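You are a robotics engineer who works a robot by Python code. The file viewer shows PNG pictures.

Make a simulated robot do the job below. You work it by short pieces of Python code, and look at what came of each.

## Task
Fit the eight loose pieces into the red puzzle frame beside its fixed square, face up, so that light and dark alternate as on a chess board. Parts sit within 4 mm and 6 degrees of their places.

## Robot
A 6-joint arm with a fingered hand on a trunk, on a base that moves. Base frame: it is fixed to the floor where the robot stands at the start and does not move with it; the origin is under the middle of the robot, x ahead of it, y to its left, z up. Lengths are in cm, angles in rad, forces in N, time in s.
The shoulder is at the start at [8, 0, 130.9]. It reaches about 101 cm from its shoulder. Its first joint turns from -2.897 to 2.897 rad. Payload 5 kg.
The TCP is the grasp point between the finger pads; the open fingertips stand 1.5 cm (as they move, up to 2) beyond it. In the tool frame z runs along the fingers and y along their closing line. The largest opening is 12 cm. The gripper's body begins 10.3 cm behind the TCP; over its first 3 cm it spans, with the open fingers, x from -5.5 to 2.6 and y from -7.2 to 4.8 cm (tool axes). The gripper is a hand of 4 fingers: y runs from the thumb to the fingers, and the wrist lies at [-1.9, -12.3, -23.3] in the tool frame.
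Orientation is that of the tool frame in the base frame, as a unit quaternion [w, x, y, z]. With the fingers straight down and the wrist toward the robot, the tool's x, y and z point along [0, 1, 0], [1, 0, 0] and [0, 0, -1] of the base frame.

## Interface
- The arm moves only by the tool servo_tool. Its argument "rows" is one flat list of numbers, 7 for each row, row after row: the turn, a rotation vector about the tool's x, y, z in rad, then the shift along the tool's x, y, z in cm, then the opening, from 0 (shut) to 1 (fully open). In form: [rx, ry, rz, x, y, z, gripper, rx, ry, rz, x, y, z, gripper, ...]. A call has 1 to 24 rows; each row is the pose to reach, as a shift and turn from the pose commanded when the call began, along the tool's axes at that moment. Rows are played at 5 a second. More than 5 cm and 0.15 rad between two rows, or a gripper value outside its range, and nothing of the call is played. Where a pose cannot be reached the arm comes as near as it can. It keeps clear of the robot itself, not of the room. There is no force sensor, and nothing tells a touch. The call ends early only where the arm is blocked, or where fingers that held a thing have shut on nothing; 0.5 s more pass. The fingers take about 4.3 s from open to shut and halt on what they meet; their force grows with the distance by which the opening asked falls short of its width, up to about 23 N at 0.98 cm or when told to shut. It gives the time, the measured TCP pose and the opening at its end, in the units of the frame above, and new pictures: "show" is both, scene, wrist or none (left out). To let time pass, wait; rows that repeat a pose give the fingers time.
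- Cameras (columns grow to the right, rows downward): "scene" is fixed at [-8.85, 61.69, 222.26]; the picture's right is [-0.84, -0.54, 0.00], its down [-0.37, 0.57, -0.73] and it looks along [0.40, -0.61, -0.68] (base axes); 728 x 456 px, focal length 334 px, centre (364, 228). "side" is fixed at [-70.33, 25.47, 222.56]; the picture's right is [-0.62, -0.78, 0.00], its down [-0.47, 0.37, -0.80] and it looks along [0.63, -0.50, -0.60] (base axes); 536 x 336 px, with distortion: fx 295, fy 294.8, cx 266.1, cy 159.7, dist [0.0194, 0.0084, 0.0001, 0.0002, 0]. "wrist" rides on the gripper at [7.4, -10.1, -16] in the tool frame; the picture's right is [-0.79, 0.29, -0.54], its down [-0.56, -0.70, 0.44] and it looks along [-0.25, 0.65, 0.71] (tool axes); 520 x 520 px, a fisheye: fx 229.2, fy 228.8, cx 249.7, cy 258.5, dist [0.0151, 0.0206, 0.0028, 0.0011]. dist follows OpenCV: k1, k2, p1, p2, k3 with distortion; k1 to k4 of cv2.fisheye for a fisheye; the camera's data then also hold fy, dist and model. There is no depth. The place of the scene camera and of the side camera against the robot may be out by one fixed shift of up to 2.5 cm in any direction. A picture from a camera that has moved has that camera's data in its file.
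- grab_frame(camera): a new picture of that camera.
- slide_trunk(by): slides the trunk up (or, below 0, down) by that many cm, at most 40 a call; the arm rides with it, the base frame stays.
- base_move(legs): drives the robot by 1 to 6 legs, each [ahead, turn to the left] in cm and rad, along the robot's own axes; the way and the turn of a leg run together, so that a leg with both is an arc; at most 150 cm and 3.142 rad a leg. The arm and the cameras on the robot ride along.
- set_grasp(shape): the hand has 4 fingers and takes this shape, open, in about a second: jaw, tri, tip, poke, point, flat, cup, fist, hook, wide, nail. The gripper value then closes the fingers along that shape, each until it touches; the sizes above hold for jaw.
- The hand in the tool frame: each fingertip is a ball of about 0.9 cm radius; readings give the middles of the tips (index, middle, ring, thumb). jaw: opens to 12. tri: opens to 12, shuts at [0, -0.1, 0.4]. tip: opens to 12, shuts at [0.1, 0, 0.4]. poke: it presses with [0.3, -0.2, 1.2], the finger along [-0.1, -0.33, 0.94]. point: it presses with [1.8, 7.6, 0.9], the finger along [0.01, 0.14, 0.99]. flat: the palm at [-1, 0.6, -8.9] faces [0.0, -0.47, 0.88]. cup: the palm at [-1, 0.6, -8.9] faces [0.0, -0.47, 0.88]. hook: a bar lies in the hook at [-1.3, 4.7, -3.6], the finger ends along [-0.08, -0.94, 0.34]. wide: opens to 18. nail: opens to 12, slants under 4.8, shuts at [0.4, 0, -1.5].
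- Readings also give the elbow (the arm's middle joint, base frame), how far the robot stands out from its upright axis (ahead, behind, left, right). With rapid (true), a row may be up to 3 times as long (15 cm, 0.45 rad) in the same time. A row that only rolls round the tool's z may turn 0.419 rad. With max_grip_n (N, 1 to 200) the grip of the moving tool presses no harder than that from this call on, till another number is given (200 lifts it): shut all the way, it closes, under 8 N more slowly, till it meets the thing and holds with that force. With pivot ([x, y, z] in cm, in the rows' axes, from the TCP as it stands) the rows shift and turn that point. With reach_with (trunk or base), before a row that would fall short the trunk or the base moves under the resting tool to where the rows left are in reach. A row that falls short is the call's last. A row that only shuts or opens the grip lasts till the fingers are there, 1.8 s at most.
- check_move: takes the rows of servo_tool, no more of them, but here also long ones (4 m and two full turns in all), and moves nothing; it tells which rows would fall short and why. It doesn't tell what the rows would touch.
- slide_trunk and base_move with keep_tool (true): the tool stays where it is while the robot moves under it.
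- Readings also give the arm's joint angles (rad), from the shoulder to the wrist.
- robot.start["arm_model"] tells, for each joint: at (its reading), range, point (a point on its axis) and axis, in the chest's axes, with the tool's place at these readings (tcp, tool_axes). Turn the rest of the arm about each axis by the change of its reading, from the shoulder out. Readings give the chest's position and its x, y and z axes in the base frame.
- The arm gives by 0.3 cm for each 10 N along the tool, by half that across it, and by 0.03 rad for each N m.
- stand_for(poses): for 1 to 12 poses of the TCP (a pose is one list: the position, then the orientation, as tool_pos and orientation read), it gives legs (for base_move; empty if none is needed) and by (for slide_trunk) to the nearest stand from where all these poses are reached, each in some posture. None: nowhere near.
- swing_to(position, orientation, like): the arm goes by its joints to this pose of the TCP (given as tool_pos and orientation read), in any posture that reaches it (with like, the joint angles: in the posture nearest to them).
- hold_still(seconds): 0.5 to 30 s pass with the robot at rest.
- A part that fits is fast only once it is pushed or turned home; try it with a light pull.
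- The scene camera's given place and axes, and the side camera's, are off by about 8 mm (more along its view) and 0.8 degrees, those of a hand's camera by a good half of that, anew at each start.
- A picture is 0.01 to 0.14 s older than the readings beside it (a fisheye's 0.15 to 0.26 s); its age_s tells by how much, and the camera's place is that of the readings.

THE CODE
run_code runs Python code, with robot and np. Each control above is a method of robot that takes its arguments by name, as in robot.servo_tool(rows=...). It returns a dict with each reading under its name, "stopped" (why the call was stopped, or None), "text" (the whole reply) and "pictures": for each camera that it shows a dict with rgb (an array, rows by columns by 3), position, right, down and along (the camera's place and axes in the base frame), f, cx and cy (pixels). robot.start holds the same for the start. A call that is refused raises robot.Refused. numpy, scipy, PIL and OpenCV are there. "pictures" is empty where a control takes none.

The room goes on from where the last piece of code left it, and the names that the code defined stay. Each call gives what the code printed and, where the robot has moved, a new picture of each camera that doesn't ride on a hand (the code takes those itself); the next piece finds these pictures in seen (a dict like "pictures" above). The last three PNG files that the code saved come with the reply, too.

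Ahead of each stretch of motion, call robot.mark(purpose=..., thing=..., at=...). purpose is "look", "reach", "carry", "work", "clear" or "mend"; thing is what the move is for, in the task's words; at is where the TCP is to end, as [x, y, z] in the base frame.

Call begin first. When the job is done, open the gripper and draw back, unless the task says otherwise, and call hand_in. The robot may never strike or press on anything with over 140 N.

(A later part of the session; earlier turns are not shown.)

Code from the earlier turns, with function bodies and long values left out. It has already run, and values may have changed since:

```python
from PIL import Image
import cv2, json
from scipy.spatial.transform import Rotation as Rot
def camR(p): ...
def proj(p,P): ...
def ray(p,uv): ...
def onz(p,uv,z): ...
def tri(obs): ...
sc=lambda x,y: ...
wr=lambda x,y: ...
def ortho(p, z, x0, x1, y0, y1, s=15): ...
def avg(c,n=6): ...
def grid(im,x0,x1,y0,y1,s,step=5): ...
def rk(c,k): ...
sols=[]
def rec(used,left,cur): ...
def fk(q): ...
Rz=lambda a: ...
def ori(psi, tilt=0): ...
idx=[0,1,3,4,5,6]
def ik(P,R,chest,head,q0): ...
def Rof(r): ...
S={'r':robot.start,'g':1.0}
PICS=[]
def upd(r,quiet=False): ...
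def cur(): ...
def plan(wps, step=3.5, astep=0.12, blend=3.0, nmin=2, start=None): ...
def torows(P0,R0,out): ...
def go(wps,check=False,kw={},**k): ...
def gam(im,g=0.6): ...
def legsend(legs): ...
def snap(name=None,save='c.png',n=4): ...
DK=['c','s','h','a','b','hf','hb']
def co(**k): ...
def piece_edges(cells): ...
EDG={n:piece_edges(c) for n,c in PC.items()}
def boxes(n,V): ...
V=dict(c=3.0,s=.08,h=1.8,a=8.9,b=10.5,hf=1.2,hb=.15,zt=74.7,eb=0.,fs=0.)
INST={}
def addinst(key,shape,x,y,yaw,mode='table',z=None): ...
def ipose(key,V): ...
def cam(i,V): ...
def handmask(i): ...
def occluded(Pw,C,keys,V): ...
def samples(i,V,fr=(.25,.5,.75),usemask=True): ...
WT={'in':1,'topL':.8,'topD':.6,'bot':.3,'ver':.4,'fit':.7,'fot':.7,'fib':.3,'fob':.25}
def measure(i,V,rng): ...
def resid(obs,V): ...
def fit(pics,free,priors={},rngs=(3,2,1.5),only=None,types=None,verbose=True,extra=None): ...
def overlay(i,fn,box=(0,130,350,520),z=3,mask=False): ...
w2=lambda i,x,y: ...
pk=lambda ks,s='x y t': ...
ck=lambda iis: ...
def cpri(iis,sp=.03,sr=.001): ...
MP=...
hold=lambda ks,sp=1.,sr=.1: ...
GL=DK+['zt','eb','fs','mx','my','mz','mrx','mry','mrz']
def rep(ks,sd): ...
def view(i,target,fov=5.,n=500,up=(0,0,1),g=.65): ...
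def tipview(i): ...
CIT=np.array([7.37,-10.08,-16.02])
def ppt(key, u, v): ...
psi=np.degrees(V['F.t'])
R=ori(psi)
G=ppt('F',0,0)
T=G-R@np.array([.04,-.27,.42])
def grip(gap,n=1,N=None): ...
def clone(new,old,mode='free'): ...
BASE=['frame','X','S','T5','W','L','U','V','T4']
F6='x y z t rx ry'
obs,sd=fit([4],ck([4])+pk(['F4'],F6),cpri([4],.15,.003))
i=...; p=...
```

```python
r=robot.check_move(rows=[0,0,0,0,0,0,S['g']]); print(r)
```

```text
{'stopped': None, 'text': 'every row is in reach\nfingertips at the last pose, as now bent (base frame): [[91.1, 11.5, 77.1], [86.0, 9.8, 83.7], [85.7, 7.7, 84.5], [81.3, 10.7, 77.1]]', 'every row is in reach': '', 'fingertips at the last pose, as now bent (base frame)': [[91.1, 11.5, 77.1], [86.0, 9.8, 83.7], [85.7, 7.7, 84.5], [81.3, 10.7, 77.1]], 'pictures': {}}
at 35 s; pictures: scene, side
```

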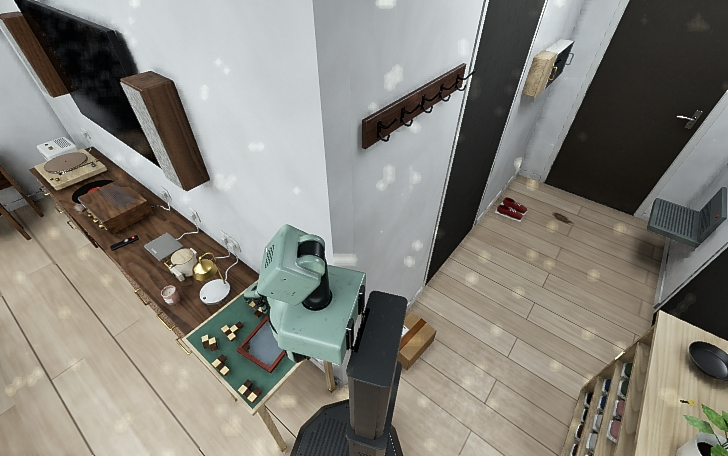

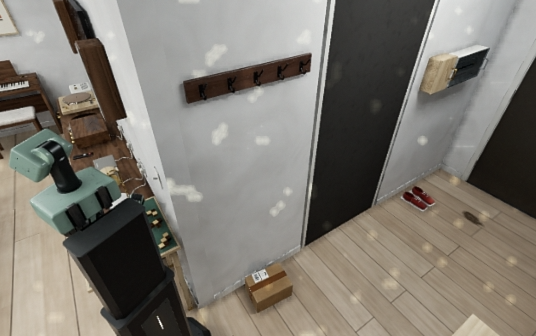

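```python
r=robot.grab_frame(camera='wrist'); print(r['text'],r['taken']); q=r['pictures']['wrist']; print(q['age_s'],q['position'],PICS[4]['position'])
cr=lambda im:cv2.resize(gam(im)[190:400,195:365],None,fx=3.5,fy=3.5,interpolation=cv2.INTER_CUBIC)
Image.fromarray(np.hstack([cr(PICS[2]['rgb']),cr(PICS[4]['rgb']),cr(q['rgb'])])).save('a.png')
```

```text
taken 
0.212 [75.68 17.54 93.8 ] [75.68 17.54 93.8 ]
at 35 s; pictures: a.png
```

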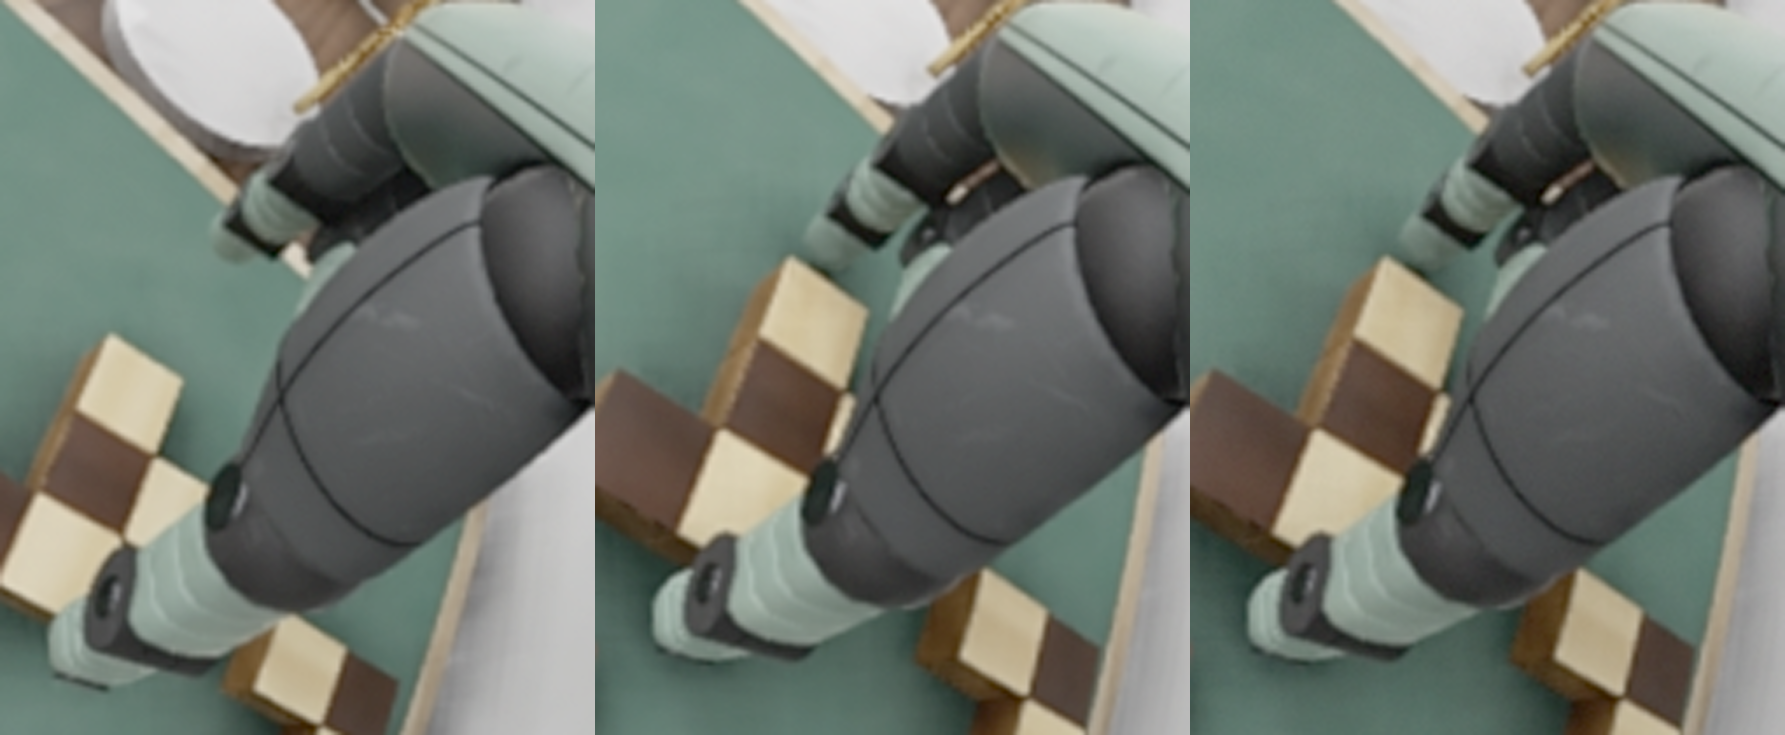

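```python
r=upd(robot.servo_tool(rows=[0,0,0,0,0,-.35,9.6/12, 0,0,0,0,0,-.35,0],max_grip_n=10)); S['g']=0; print(r['text'])
p=snap('Fgrip'); i=len(PICS)-1; clone('F5','F'); p['keys']=BASE+['F5']
obs,sd=fit([i],ck([i])+pk(['F5'],F6),cpri([i],.15,.003)); rep(ck([i]),sd); rep(pk(['F5'],F6),sd)
Image.fromarray(np.vstack([tipview(i),np.hstack([view(i,[90,11.5,78],10)[0],view(i,[82,11,78],10)[0]])])).save('a.png')
```

```text
t 36.3 pos [86.33, 11.03, 77.98] q [0.002, 0.68, 0.733, 0.002] gap 9.1 stopped None 
 tips [[-0.04, 4.63, 0.59], [-1.19, -0.42, -6.77], [-3.3, -0.65, -7.62], [0.01, -5.1, 0.58]] 
 joints [0.796, 0.386, 0.0, 1.147, 0.391, -0.993, -0.682] chest [19.8, 30.31, 142.58]
clock: 36.3
tool_pos: [86.33, 11.03, 77.98]
orientation: [0.002, 0.68, 0.733, 0.002]
finger_gap: 9.1
shape: tip
fingertips: [[-0.04, 4.63, 0.59], [-1.19, -0.42, -6.77], [-3.3, -0.65, -7.62], [0.01, -5.1, 0.58]]
joint angles: [0.796, 0.386, 0.0, 1.147, 0.391, -0.993, -0.682]
elbow: [44.35, 23.77, 106.2]
joints allow a turn about the tool's z of: [1.92, -0.873]
trunk travel left (down, up): [-70.6, 13.4]
robot x, y, heading: [19.55, 30.59, 0.315]
stands out: [64.2, 29.6, 33.8, 45.1]
chest position: [19.8, 30.31, 142.58]
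chest axes: [[0.9516, 0.3072, -0.0001], [-0.3072, 0.9516, 0.0001], [0.0001, -0.0001, 1.0]]
pic 5 Fgrip cam in tool [  7.481 -10.097 -16.119] drift [0. 0. 0.]
n 279 med abs px 0.117
p5.x=0.150(0.021)  p5.y=-0.014(0.013)  p5.z=-0.181(0.011)  p5.rx=-0.102(0.051)  p5.ry=-0.100(0.060)  p5.rz=-0.010(0.019)
F5.x=85.984(0.141)  F5.y=11.162(0.069)  F5.z=76.389(0.128)  F5.t=4.372(0.622)  F5.rx=0.545(1.384)  F5.ry=-1.694(1.652)
0 [-0.905  0.31 ]
0 [-0.431 -0.628]
0 [-0.002  0.696]
3 [-0.581  0.73 ]
3 [-0.813 -0.506]
3 [-0.004  0.457]
at 36 s; pictures: scene, side, c.png, a.png
```

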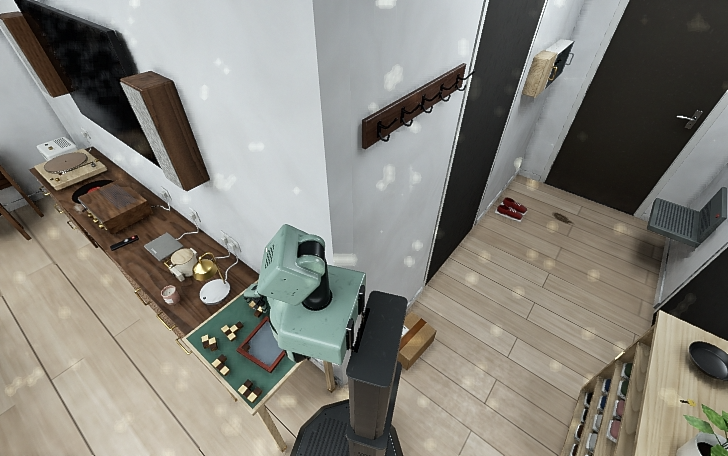

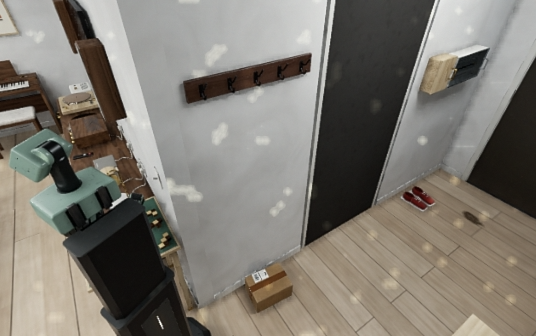

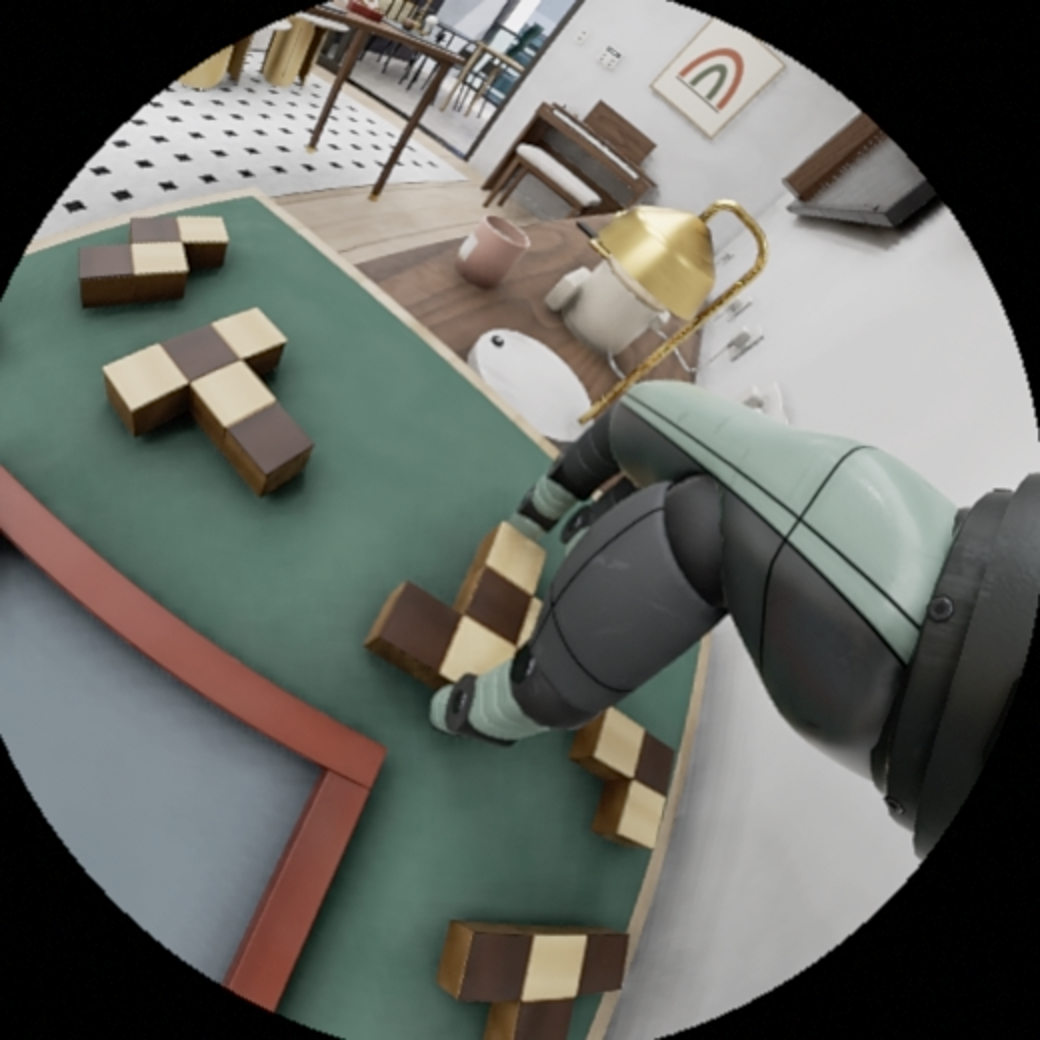

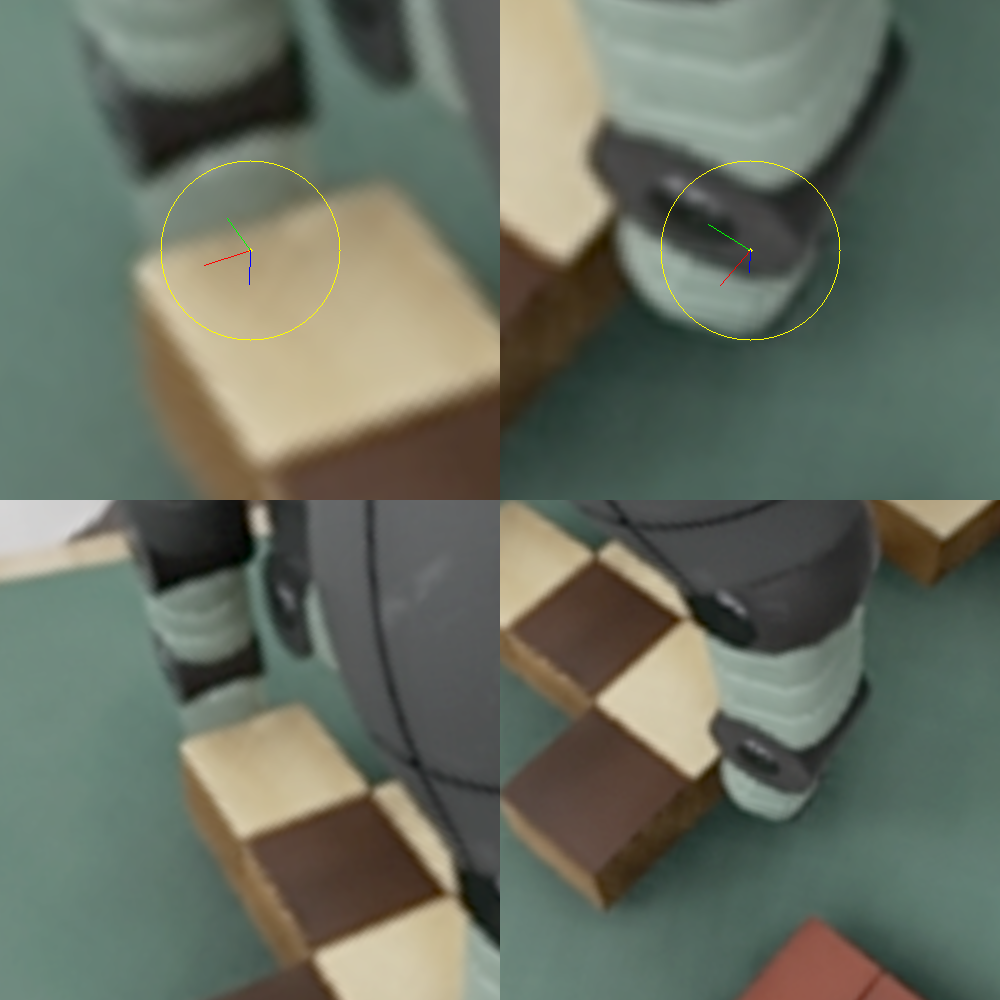

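```python
CT=np.array([7.16,-10.15,-15.95]); CR=Rot.from_rotvec(np.radians([34.9,-48.13,-140.56])).as_matrix()
def vtool(i):
    cm=cam(i,V); R=camR(cm).T@CR; return cm['position']-R@CT,R
def fkpose(rd):
    Pf,Rf,_=fk(np.array(rd['joint angles'])); CA=np.array(rd['chest axes']).T
    u,s,vt=np.linalg.svd(CA@Rf); return CA@Pf+rd['chest position'],u@vt
def cur():
    P,R=fkpose(S['r']); R2=Rof(S['r'])
    return .7*P+.3*np.array(S['r']['tool_pos']),Rot.from_matrix([R,R2]).mean([.7,.3]).as_matrix()
def handmask(i):
    p=PICS[i]
    if 'mask' in p: return p['mask']
    m=np.ones((1040,1040),np.uint8); cv2.circle(m,(500,518),530,0,-1)
    cm=dict(position=CT,right=CR[0],down=CR[1],along=CR[2],f=p['f'],fy=p['fy'],cx=p['cx'],cy=p['cy'],dist=p['dist'],model='fisheye')
    uv=proj(cm,p['tips'])*2; ti=lambda v:(int(v[0]),int(v[1]))
    cv2.line(m,ti(uv[0]),(595,455),2,54)
    cv2.fillPoly(m,[np.array([(620,380),(700,375),(1040,460),(1040,900),(860,790),(750,700),(715,630),(640,700),(560,740),(505,700),(505,652),(530,627),(543,582),(562,548),(560,520),(545,470),(560,425)])],1)
    cv2.line(m,ti(uv[3]),(560,670),1,56); cv2.line(m,ti(uv[3]*.72+np.array([560,690])*.28),(560,690),1,82)
    p['mask']=m[::2,::2]; return p['mask']
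def samples(i,V,fr=(.25,.5,.75),usemask=True):
    p=PICS[i]; cm=cam(i,V); D=np.array([V[k] for k in DK]); out={}; dI=np.linalg.norm(p['tips'][0]-CT)
    for k in p['keys']:
        E=EDG[INST[k][0]]; t,R=ipose(k,V)
        A=np.array([e[0]+(e[1]-e[0])*f for e in E for f in fr]); T=np.array([(e[1]-e[0])@D for e in E for f in fr]); ty=np.array([e[2] for e in E for f in fr])
        T=T/np.linalg.norm(T,axis=1)[:,None]@R.T
        Pw=(A@D)@R.T+t; uv=proj(cm,Pw); tg=proj(cm,Pw+.01*T)-uv; sc_=np.linalg.norm(tg,axis=1); tg/=sc_[:,None]
        ok=(uv>4).all(1)&(uv<515).all(1)&~occluded(Pw,cm['position'],p['keys'],V)
        if usemask:
            m=handmask(i)[np.clip(uv[:,1],0,519).astype(int),np.clip(uv[:,0],0,519).astype(int)]
            ok&=(m==0)|((m==2)&(np.linalg.norm(Pw-cm['position'],axis=1)<dI-.4))
        out[k]=dict(A=A[ok],uv=uv[ok],tg=tg[ok],ty=ty[ok],P=Pw[ok],T=T[ok],sc=sc_[ok]*100)
    return out
SOL=sols[0]
def target(n,dx=0,dy=0,dz=0):
    k,a,b,_=SOL[n]; t,R=ipose('frame',V)
    return t+R@np.array([(a-2.5)*V['c']+dx,(b-2.5)*V['c']+dy,V['hb']+dz]),R@Rz(k*np.pi/2)
def err(key):
    n=INST[key][0]; t,R=ipose(key,V); tt,Rt=target(n); Rf=ipose('frame',V)[1]
    e=Rf.T@(t-tt); a=np.degrees(Rf.T@Rot.from_matrix(R@Rt.T).as_rotvec()); print(key,'offset in frame',e,'rot deg',a); return e,a
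def toolfor(i,key,dx=0,dy=0,dz=0,level=0.,dyaw=0):
    P,R=vtool(i); t,Rp=ipose(key,V); tt,Rt=target(INST[key][0],dx,dy,dz)
    Lv=Rot.from_rotvec([-level*V.get(key+'.rx',0),-level*V.get(key+'.ry',0),0]).as_matrix()
    dR=Rz(np.radians(dyaw))@Rt@Rz(V[key+'.t']).T@Lv
    return tt+dR@(P-t),dR@R
PICS[5].pop('mask')
obs,sd=fit([5],ck([5])+pk(['F5'],F6),cpri([5],.15,.003)); rep(pk(['F5'],F6),sd)
P,R=vtool(5); print(P,cur()[0],np.degrees(Rot.from_matrix(R@cur()[1].T).as_rotvec()))
T,RT=toolfor(5,'F5',-.15,.08,1.7); print(T)
robot.mark(purpose='carry',thing='F-shaped puzzle piece',at=list(T-[0,0,1.7]))
go([(P+[0,0,3.2],R,0),(T+[2,-.7,1.2],RT,0),(T,RT,0)],step=2.5,blend=2,start=(P,R))
def carrykey(new,old,i0,i1):
    P0,R0=vtool(i0); P1,R1=vtool(i1); t,R=ipose(old,V); t=P1+R1@R0.T@(t-P0); R=R1@R0.T@R
    yaw=np.arctan2(R[1,0]-R[0,1],R[0,0]+R[1,1]); addinst(new,INST[old][0],t[0],t[1],np.degrees(yaw),'free',t[2])
    rv=Rot.from_matrix(R@Rz(yaw).T).as_rotvec(); V[new+'.rx']=rv[0]; V[new+'.ry']=rv[1]
p=snap('Fover'); i=len(PICS)-1; carrykey('F6','F5',5,i); p['keys']=BASE+['F6']
obs,sd=fit([i],ck([i])+pk(['F6'],F6),cpri([i],.15,.003)); rep(ck([i]),sd); rep(pk(['F6'],F6),sd); err('F6')
overlay(i,'c.png')
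```

```text
n 290 med abs px 0.119
F5.x=86.139(0.104)  F5.y=11.257(0.075)  F5.z=76.468(0.120)  F5.t=5.539(0.273)  F5.rx=1.997(1.123)  F5.ry=-4.283(0.745)
[86.472 11.07  77.873] [86.355 11.031 77.951] [-0.025 -0.03   0.011]
[70.001 17.813 79.833]
t 39.0 pos [70.09, 17.89, 80.19] q [-0.001, 0.697, 0.717, 0.004] gap 8.85 stopped None 
 tips [[-0.04, 4.63, 0.59], [-1.11, -0.38, -6.91], [-3.35, -0.56, -7.82], [-0.02, -5.07, 0.44]] 
 joints [0.833, -0.077, 0.0, 1.808, 0.354, -1.182, -0.592] chest [19.79, 30.32, 142.58]
pic 6 Fover cam in tool [  7.301 -10.036 -16.102] drift [0. 0. 0.]
n 433 med abs px 0.125
p6.x=-0.080(0.014)  p6.y=0.188(0.016)  p6.z=-0.175(0.010)  p6.rx=-0.319(0.027)  p6.ry=-0.114(0.039)  p6.rz=0.744(0.018)
F6.x=70.156(0.064)  F6.y=18.014(0.042)  F6.z=78.427(0.078)  F6.t=1.927(0.241)  F6.rx=0.056(0.651)  F6.ry=-0.007(0.620)
F6 offset in frame [0.33  0.053 1.699] rot deg [ 0.056 -0.01  -1.482]
at 39 s; pictures: scene, side, c.png
```

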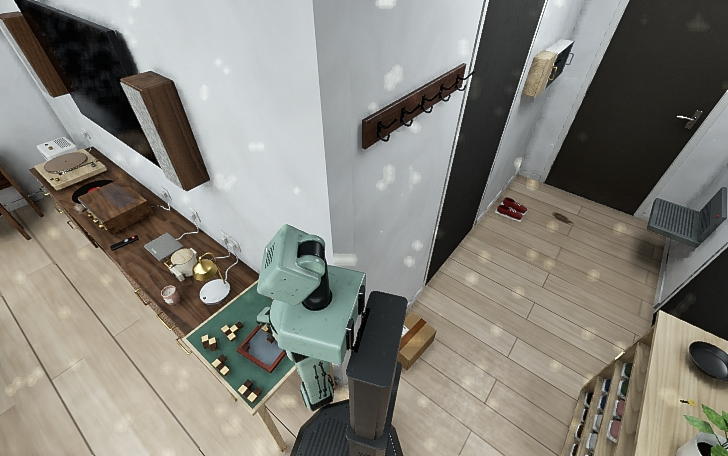

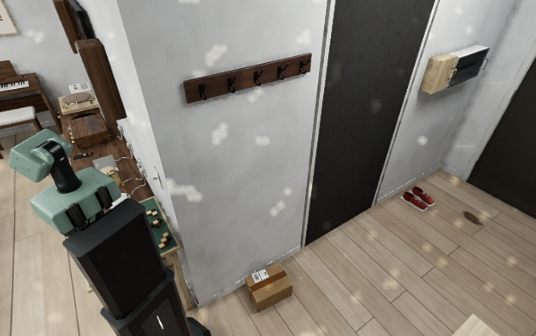

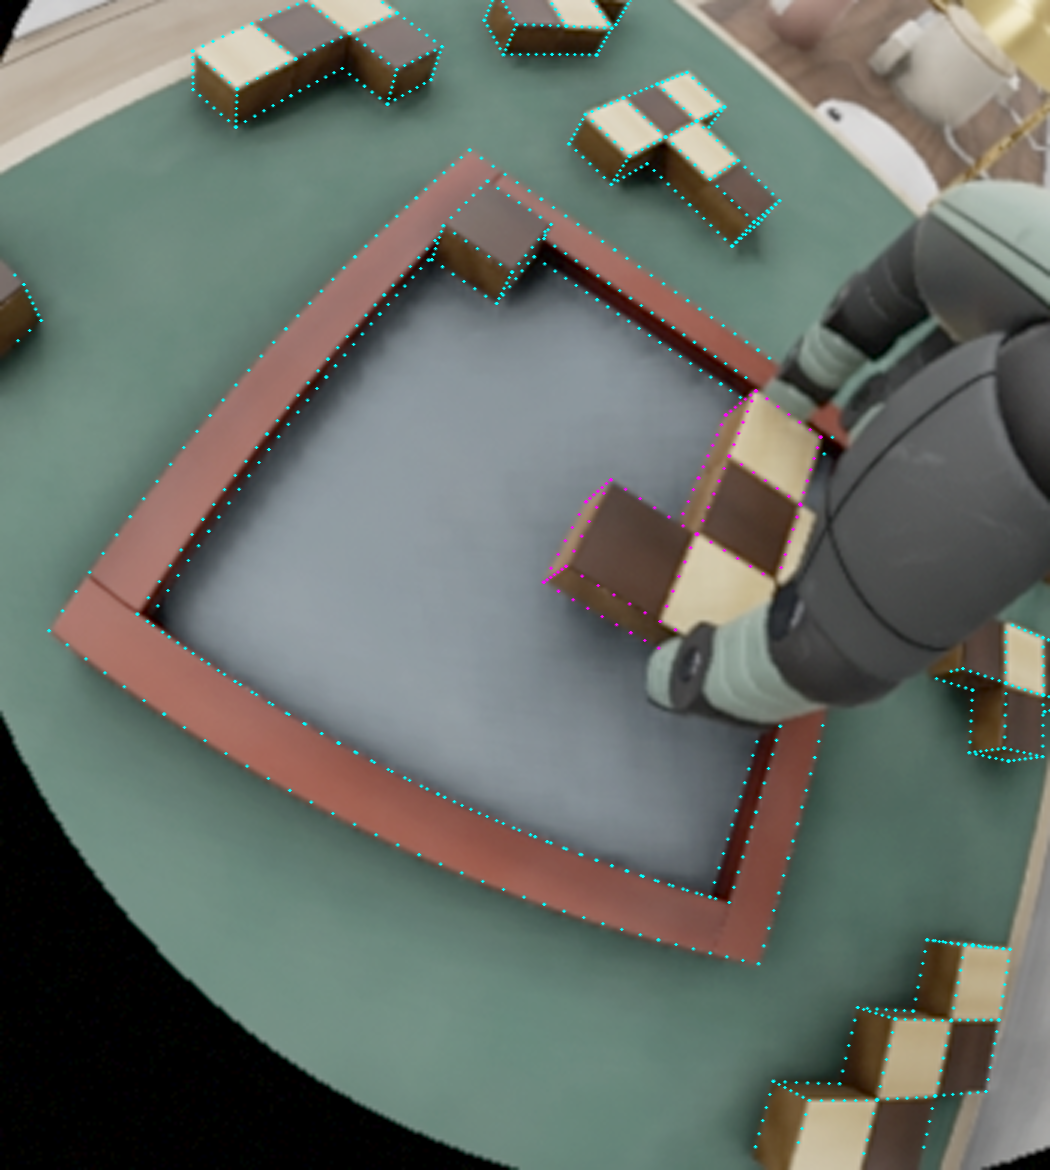

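```python
upd(robot.hold_still(seconds=.5))
p=snap('Fover2'); i=len(PICS)-1; carrykey('F7','F6',6,i); p['keys']=BASE+['F7']
obs,sd=fit([i],ck([i])+pk(['F7'],F6),cpri([i],.15,.003)); rep(ck([i]),sd); rep(pk(['F7'],F6),sd); err('F7')
ALLP=[0,1,2,4,5,6,7]
obs,sd=fit(ALLP,pk(BASE+['F'])+ck(ALLP)+GL+pk(['F4','F5','F6','F7'],F6),{**cpri(ALLP,.1,.002),**cpri([6],.3,.02),**MP},rngs=(2,1.5))
rep(GL,sd)
for n in BASE: rep(pk([n]),sd)
for i in ALLP: 
    rep(ck([i]),sd); P,R=vtool(i); Pf,Rf=fkpose(PICS[i]['read']); print('   vis-fk',P-Pf,np.degrees(Rot.from_matrix(R@Rf.T).as_rotvec()),P)
err('F6');err('F7')
rs=resid(obs,V); ty=np.concatenate([o['ty'] for o in obs]); rr=np.concatenate(rs)
for t in WT: print(t,(ty==t).sum(),np.median(rr[ty==t]).round(2),np.median(np.abs(rr[ty==t])).round(2))
t,R=ipose('frame',V); print('X local',R.T@(ipose('X',V)[0]-t))
overlay(7,'c.png',(100,170,320,400),5)
```

```text
t 39.5 pos [70.09, 17.93, 80.14] q [-0.001, 0.696, 0.718, 0.004] gap 8.85 stopped None 
 tips [[-0.04, 4.63, 0.59], [-1.11, -0.38, -6.91], [-3.35, -0.56, -7.82], [-0.02, -5.07, 0.44]] 
 joints [0.831, -0.077, 0.0, 1.808, 0.354, -1.182, -0.59] chest [19.79, 30.31, 142.58]
pic 7 Fover2 cam in tool [  7.306 -10.028 -16.079] drift [0. 0. 0.]
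n 433 med abs px 0.128
p7.x=0.008(0.014)  p7.y=0.133(0.016)  p7.z=-0.085(0.010)  p7.rx=-0.051(0.028)  p7.ry=-0.007(0.040)  p7.rz=0.139(0.018)
F7.x=70.135(0.063)  F7.y=18.036(0.042)  F7.z=78.401(0.078)  F7.t=1.422(0.225)  F7.rx=0.449(0.644)  F7.ry=0.257(0.546)
F7 offset in frame [0.31  0.077 1.673] rot deg [ 0.459  0.237 -1.987]
n 2502 med abs px 0.102
c=2.790(0.011)  s=0.033(0.004)  h=1.862(0.018)  a=8.439(0.030)  b=9.989(0.036)  hf=1.776(0.024)  hb=0.702(0.033)  zt=76.286(0.154)  eb=0.145(0.015)  fs=-0.001(0.001)  mx=-0.238(0.080)  my=-0.078(0.080)  mz=0.121(0.120)  mrx=0.081(0.125)  mry=0.126(0.112)  mrz=-0.086(0.158)
frame.x=68.091(0.094)  frame.y=22.004(0.092)  frame.t=3.365(0.210)
X.x=74.768(0.104)  X.y=29.418(0.102)  X.t=3.276(1.444)
S.x=91.365(0.140)  S.y=37.944(0.141)  S.t=-30.275(0.271)
T5.x=87.093(0.119)  T5.y=28.649(0.118)  T5.t=-10.280(0.232)
W.x=56.719(0.124)  W.y=4.048(0.119)  W.t=5.025(0.241)
L.x=77.214(0.124)  L.y=41.534(0.124)  L.t=-1.746(0.276)
U.x=59.164(0.127)  U.y=42.884(0.129)  U.t=-0.434(0.336)
V.x=83.756(0.137)  V.y=-0.358(0.137)  V.t=-2.027(0.310)
T4.x=73.220(0.121)  T4.y=2.344(0.117)  T4.t=10.517(0.269)
p0.x=-0.065(0.058)  p0.y=0.020(0.061)  p0.z=0.014(0.058)  p0.rx=0.035(0.063)  p0.ry=0.096(0.070)  p0.rz=0.053(0.055)
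   vis-fk [-0.045  0.057  0.024] [0.105 0.124 0.074] [67.999 15.845 95.01 ]
p1.x=0.089(0.058)  p1.y=-0.114(0.061)  p1.z=0.025(0.058)  p1.rx=-0.030(0.063)  p1.ry=-0.047(0.070)  p1.rz=0.024(0.055)
   vis-fk [-0.003 -0.147  0.032] [ 0.084  0.107 -0.036] [68.343 16.612 94.988]
p2.x=-0.096(0.057)  p2.y=-0.042(0.056)  p2.z=0.063(0.044)  p2.rx=0.080(0.068)  p2.ry=0.039(0.074)  p2.rz=-0.119(0.053)
   vis-fk [-0.242 -0.088 -0.072] [ 0.188  0.301 -0.18 ] [87.14  11.044 81.996]
p4.x=-0.012(0.054)  p4.y=0.141(0.053)  p4.z=-0.046(0.049)  p4.rx=0.034(0.065)  p4.ry=0.016(0.071)  p4.rz=-0.020(0.051)
   vis-fk [ 0.01  -0.035  0.121] [ 0.037  0.063 -0.023] [86.321 11.051 77.723]
p5.x=0.059(0.054)  p5.y=-0.064(0.053)  p5.z=-0.070(0.049)  p5.rx=-0.057(0.065)  p5.ry=-0.066(0.071)  p5.rz=-0.064(0.051)
   vis-fk [-0.036 -0.009  0.008] [ 0.096  0.132 -0.003] [86.329 11.023 77.948]
p6.x=-0.064(0.054)  p6.y=0.111(0.056)  p6.z=-0.073(0.045)  p6.rx=-0.336(0.061)  p6.ry=-0.156(0.073)  p6.rz=0.729(0.053)
   vis-fk [0.112 0.024 0.067] [-0.325 -0.155  0.497] [70.09  17.897 80.116]
p7.x=0.032(0.053)  p7.y=0.047(0.054)  p7.z=0.023(0.045)  p7.rx=-0.050(0.058)  p7.ry=-0.022(0.066)  p7.rz=0.109(0.051)
   vis-fk [ 0.075 -0.051  0.037] [ 0.026  0.081 -0.043] [70.079 17.906 80.088]
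F6 offset in frame [0.337 0.051 1.637] rot deg [ 0.043  0.074 -1.486]
F7 offset in frame [0.318 0.07  1.606] rot deg [ 0.426  0.407 -2.014]
in 373 0.01 0.07
topL 573 -0.06 0.09
topD 461 0.06 0.14
bot 410 0.02 0.14
ver 144 0.1 0.23
fit 145 0.03 0.09
fot 293 -0.0 0.07
fib 103 -0.04 0.15
numpy/_core/fromnumeric.py:3860: RuntimeWarning: Mean of empty slice.
  return _methods._mean(a, axis=axis, dtype=dtype,
numpy/_core/_methods.py:144: RuntimeWarning: invalid value encountered in scalar divide
  ret = ret.dtype.type(ret / rcount)
fob 0 nan nan
X local [7.101 7.009 0.702]
at 39 s; pictures: scene, side, c.png
```

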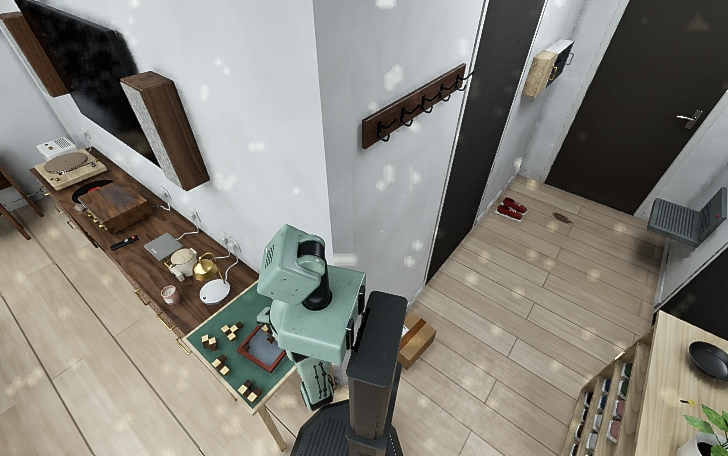

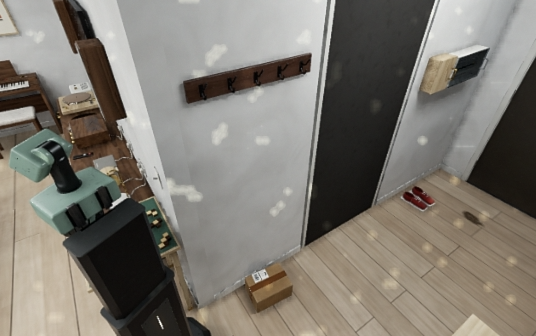

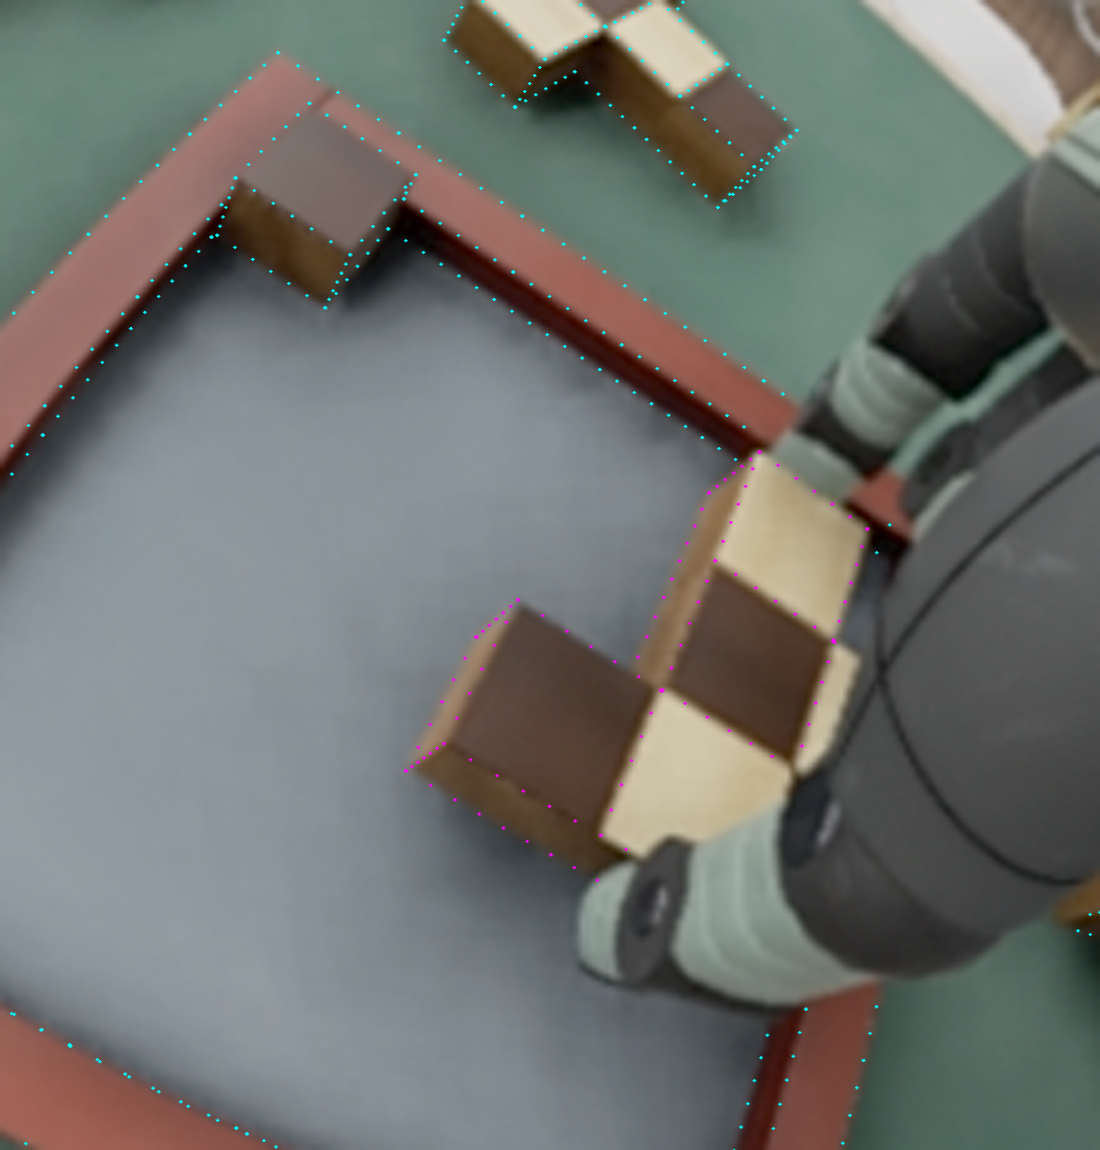

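```python
def fine(i,key,pts,level=0.,kw={}):
    # pts: rows of (dx,dy,dz[,dyaw]) offsets of the held piece from its place
    P,R=vtool(i); out=[]
    for q in pts:
        T,RT=toolfor(i,key,*q[:3],level=level,dyaw=q[3] if len(q)>3 else 0); out.append((T,RT,S['g']))
    r=upd(robot.servo_tool(rows=torows(P,R,out),**kw)); S['want']=out[-1]
    if r['stopped']: print(r['text'])
    return r
def look_held(old,i0,box=(100,170,320,400),z=5,tiltsd=None):
    p=snap(old,None); i=len(PICS)-1; key=INST[old][0]+'_%d'%i; p['keys']=list(BASE)
    carrykey(key,old,i0,i); p['keys']=BASE+[key]
    fit([i],ck([i]),cpri([i],.15,.004),rngs=(4,3),only=BASE,verbose=False); carrykey(key,old,i0,i)
    pri=cpri([i],.15,.004)
    if tiltsd: pri.update({key+'.rx':(V[key+'.rx'],tiltsd),key+'.ry':(V[key+'.ry'],tiltsd)})
    print('carried:',end=' '); err(key)
    obs,sd=fit([i],ck([i])+pk([key],F6),pri); rep(pk([key],F6),sd); err(key)
    P,R=vtool(i); Pf,Rf=fkpose(p['read']); print('vis-fk',P-Pf,np.degrees(Rot.from_matrix(R@Rf.T).as_rotvec()))
    if 'want' in S: print('vis-want',P-S['want'][0],np.degrees(Rot.from_matrix(R@S['want'][1].T).as_rotvec())); del S['want']
    t,Rp=ipose(key,V); print('in hand',R.T@(t-P),'up',R.T@Rp[:,2],'x',R.T@Rp[:,0])
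    overlay(i,'c.png',box,z); return i,key
fine(7,'F7',[(.15,.08,1.5,-1.2),(-.08,.1,1.25,-.3),(-.15,.1,.8),(-.15,.08,.4),(-.15,.06,.15),(-.15,.05,.05),(-.15,.05,.02)])
i,key=look_held('F7',7)
```

```text
t 40.9 pos [69.4, 17.87, 78.74] q [0.003, 0.684, 0.729, 0.004] gap 8.84 stopped None 
 tips [[-0.04, 4.63, 0.59], [-1.11, -0.38, -6.91], [-3.35, -0.56, -7.82], [-0.02, -5.07, 0.44]] 
 joints [0.85, -0.086, 0.0, 1.773, 0.387, -1.154, -0.663] chest [19.79, 30.32, 142.58]
pic 8 F7 cam in tool [  7.284 -10.049 -16.127] drift [0. 0. 0.]
carried: F_8 offset in frame [-0.298 -0.011  0.135] rot deg [ 0.063  0.216 -0.056]
n 459 med abs px 0.128
F_8.x=69.436(0.062)  F_8.y=17.869(0.039)  F_8.z=77.117(0.075)  F_8.t=3.268(0.207)  F_8.rx=-0.384(0.621)  F_8.ry=0.218(0.483)
F_8 offset in frame [-0.294 -0.022  0.13 ] rot deg [-0.37   0.24  -0.097]
vis-fk [ 0.067 -0.039  0.037] [ 0.01   0.103 -0.008]
vis-want [-0.15  -0.061  0.115] [-0.344 -0.223 -0.057]
in hand [ 0.07  -0.034  1.5  ] up [ 0.008  0.01  -1.   ] x [-0.008  1.     0.01 ]
at 41 s; pictures: scene, side, c.png
```

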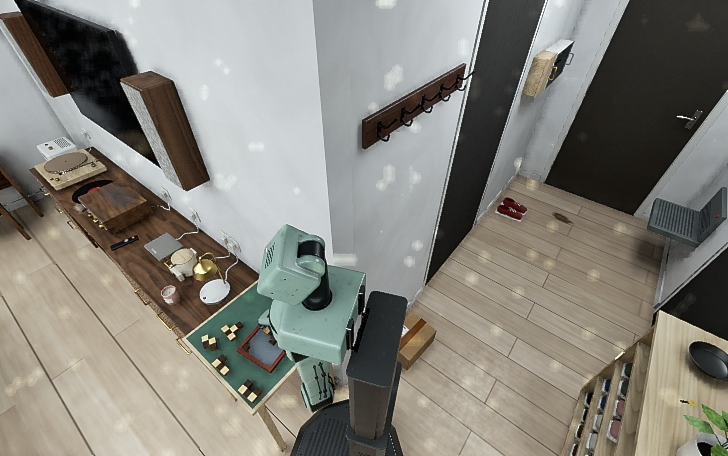

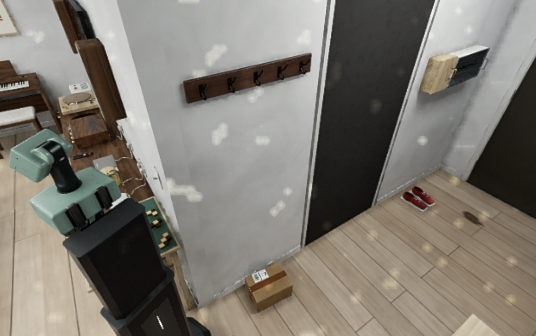

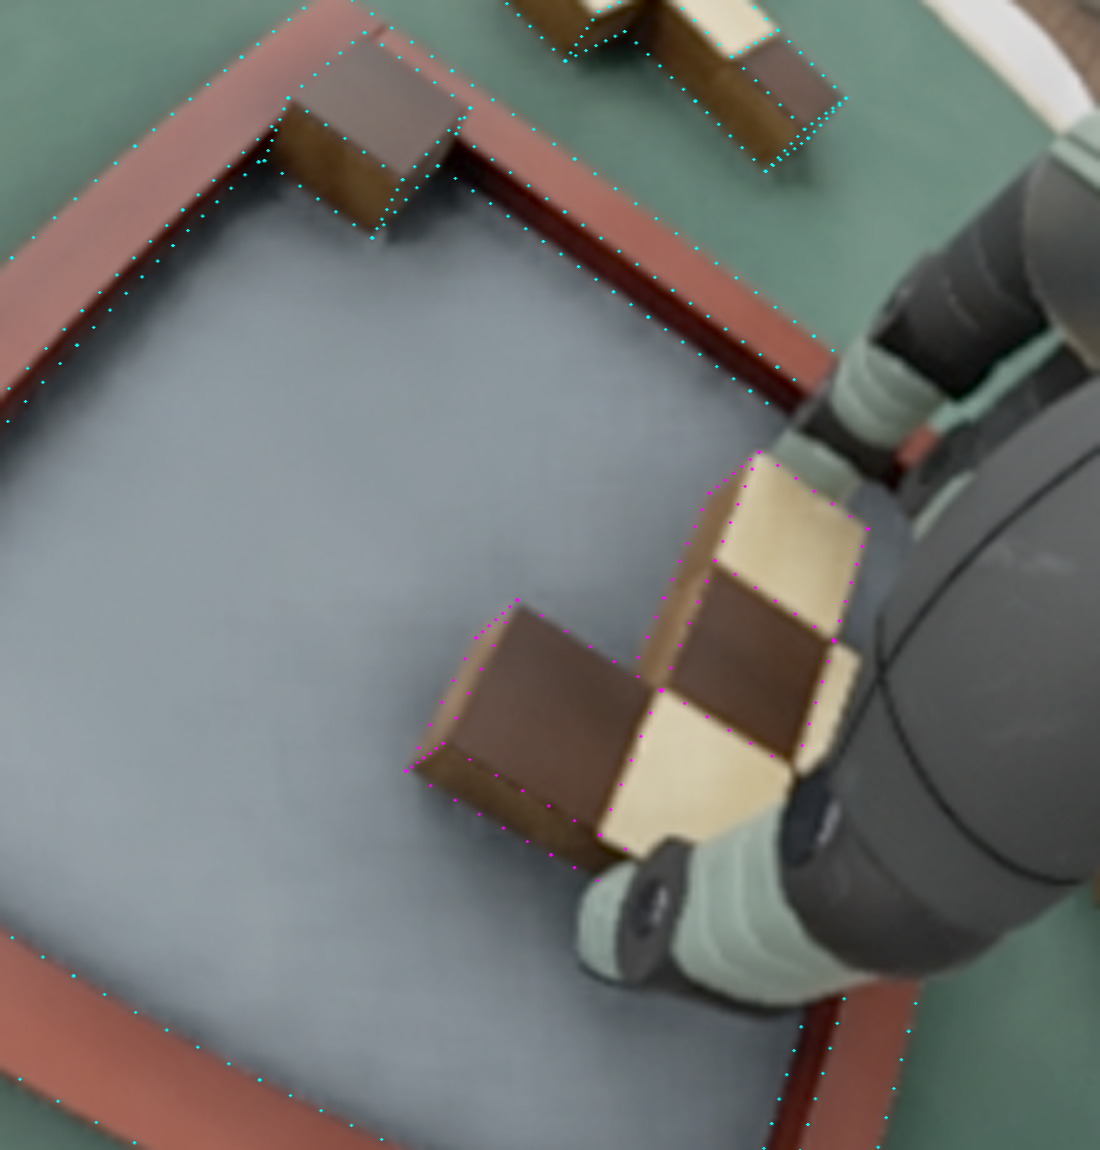

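```python
def jac(rd):
    q=np.array(rd['joint angles']); CA=np.array(rd['chest axes']).T; P,R,_=fk(q); J=[]
    for j in idx:
        d=q.copy(); d[j]+=1e-5; P2,R2,_=fk(d); J.append(np.r_[CA@(P2-P),CA@Rot.from_matrix(R2@R.T).as_rotvec()]/1e-5)
    return np.array(J).T
def dpose(a,b): return np.r_[b[0]-a[0],Rot.from_matrix(b[1]@a[1].T).as_rotvec()]
def jlog(i0,i1,want):
    J=jac(PICS[i1]['read'])
    print('cmd dq mrad',1e3*np.linalg.solve(J,dpose(vtool(i0),want)),'\nvis dq    ',1e3*np.linalg.solve(J,dpose(vtool(i0),vtool(i1))),'\nread dq   ',1e3*(np.array(PICS[i1]['read']['joint angles'])-PICS[i0]['read']['joint angles'])[idx])
jlog(7,8,toolfor(7,'F7',-.15,.05,.02))
fine(8,'F_8',[(-.2,.03,.08),(-.15,.05,.02),(-.15,.05,0)])
i,key=look_held('F_8',8)
jlog(8,9,toolfor(8,'F_8',-.15,.05,0))
```

```text
cmd dq mrad [ 17.309  -1.789 -44.55   35.184  23.227 -71.895] 
vis dq     [ 18.594  -7.972 -35.805  32.879  26.483 -74.143] 
read dq    [ 19.  -9. -35.  33.  28. -73.]
t 41.8 pos [69.57, 17.85, 78.61] q [0.002, 0.684, 0.729, 0.003] gap 8.61 stopped None 
 tips [[-0.02, 4.59, 0.6], [-1.11, -0.38, -6.91], [-3.35, -0.56, -7.82], [-0.05, -5.03, 0.34]] 
 joints [0.845, -0.084, 0.0, 1.768, 0.384, -1.148, -0.658] chest [19.7, 30.27, 142.66]
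pic 9 F_8 cam in tool [  7.368 -10.054 -15.921] drift [0. 0. 0.]
carried: F_9 offset in frame [-0.216  0.022  0.074] rot deg [-0.399  0.255 -0.131]
n 456 med abs px 0.136
F_9.x=69.475(0.060)  F_9.y=17.871(0.038)  F_9.z=77.100(0.074)  F_9.t=3.331(0.210)  F_9.rx=-0.406(0.625)  F_9.ry=0.171(0.483)
F_9 offset in frame [-0.256 -0.023  0.112] rot deg [-0.395  0.194 -0.034]
vis-fk [ 0.016 -0.006 -0.029] [0.016 0.181 0.053]
vis-want [-0.064 -0.032  0.075] [-0.03   0.01  -0.131]
in hand [ 0.026 -0.075  1.462] up [ 0.008  0.009 -1.   ] x [-0.006  1.     0.009]
cmd dq mrad [-3.608  2.302 -6.127 -0.368  4.261  0.369] 
vis dq     [-2.856  0.797 -2.317 -2.063  2.787  2.758] 
read dq    [-5.  2. -5. -3.  6.  5.]
at 42 s; pictures: scene, side, c.png
```

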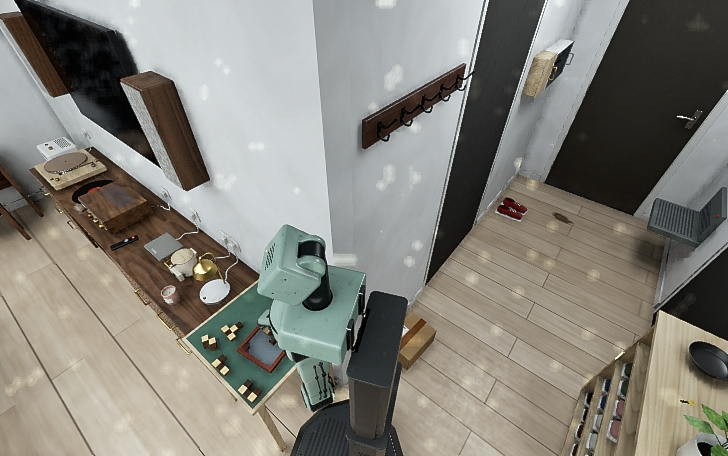

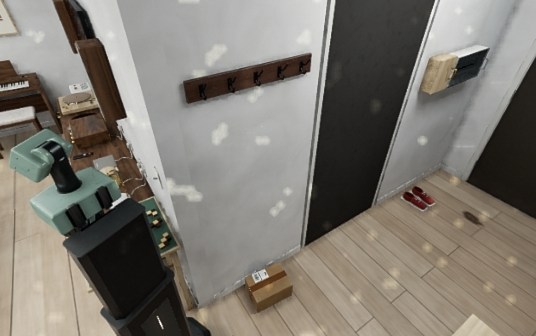

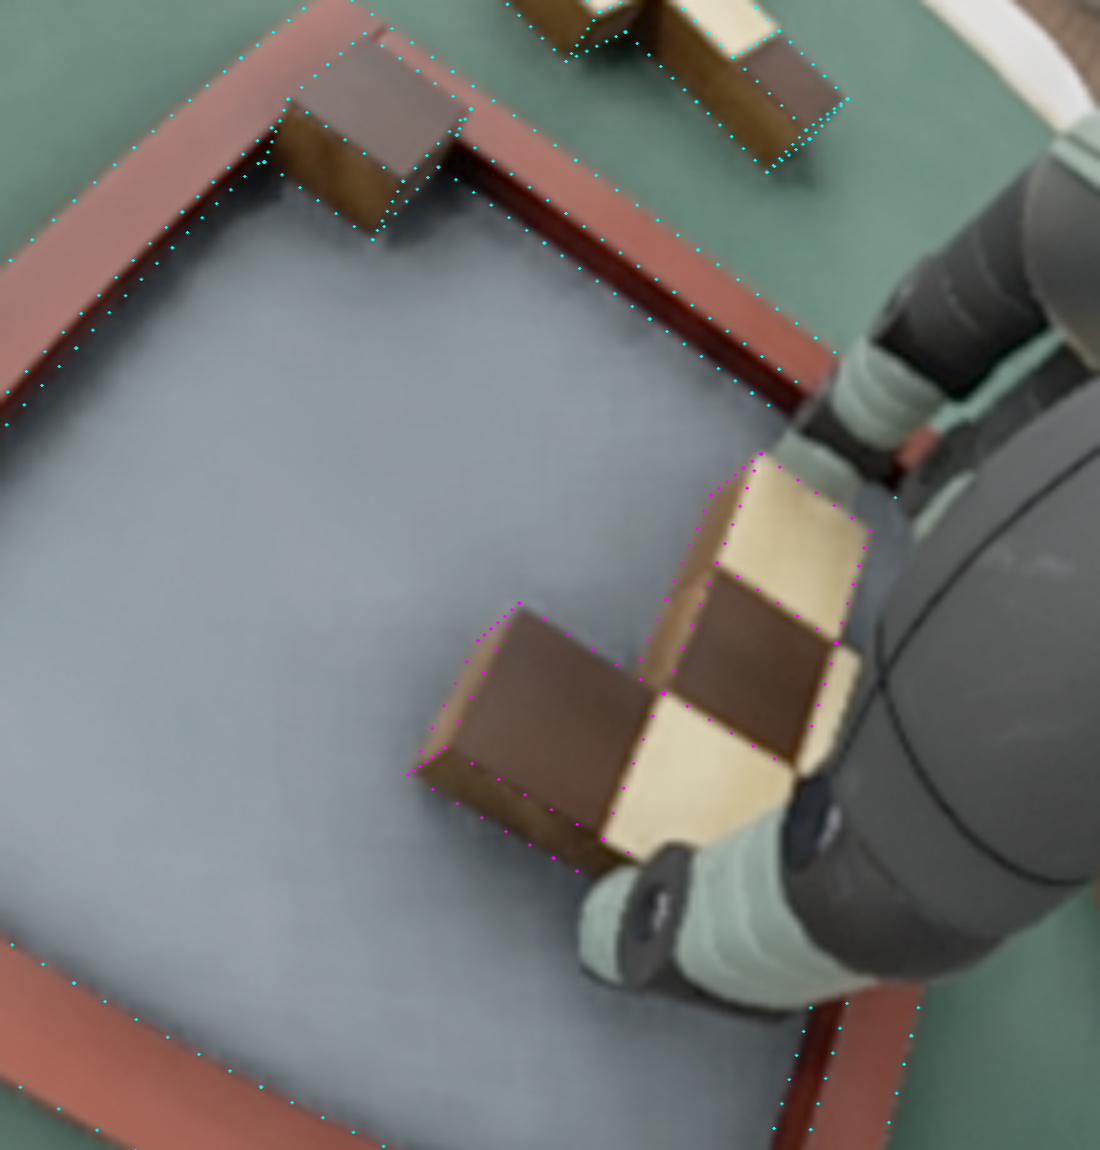

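```python
P,R=vtool(9)
robot.mark(purpose='clear',thing='F-shaped puzzle piece',at=list(P+[0,0,4]))
S['g']=10/12
r=upd(robot.servo_tool(rows=[0,0,0,-.05,-.08,-.15,0, 0,0,0,-.05,-.08,-.15,S['g']]))
p=snap('Frel')
```

```text
t 43.5 pos [69.57, 17.85, 78.6] q [0.002, 0.684, 0.729, 0.003] gap 9.61 stopped None 
 tips [[-0.02, 5.79, 0.49], [-1.19, -0.39, -5.62], [-3.34, -0.81, -6.54], [-0.01, -5.91, 0.34]] 
 joints [0.846, -0.084, 0.0, 1.768, 0.384, -1.15, -0.66] chest [19.78, 30.17, 142.67]
pic 10 Frel cam in tool [  7.432 -10.044 -15.927] drift [0. 0. 0.]
at 43 s; pictures: scene, side, c.png
```

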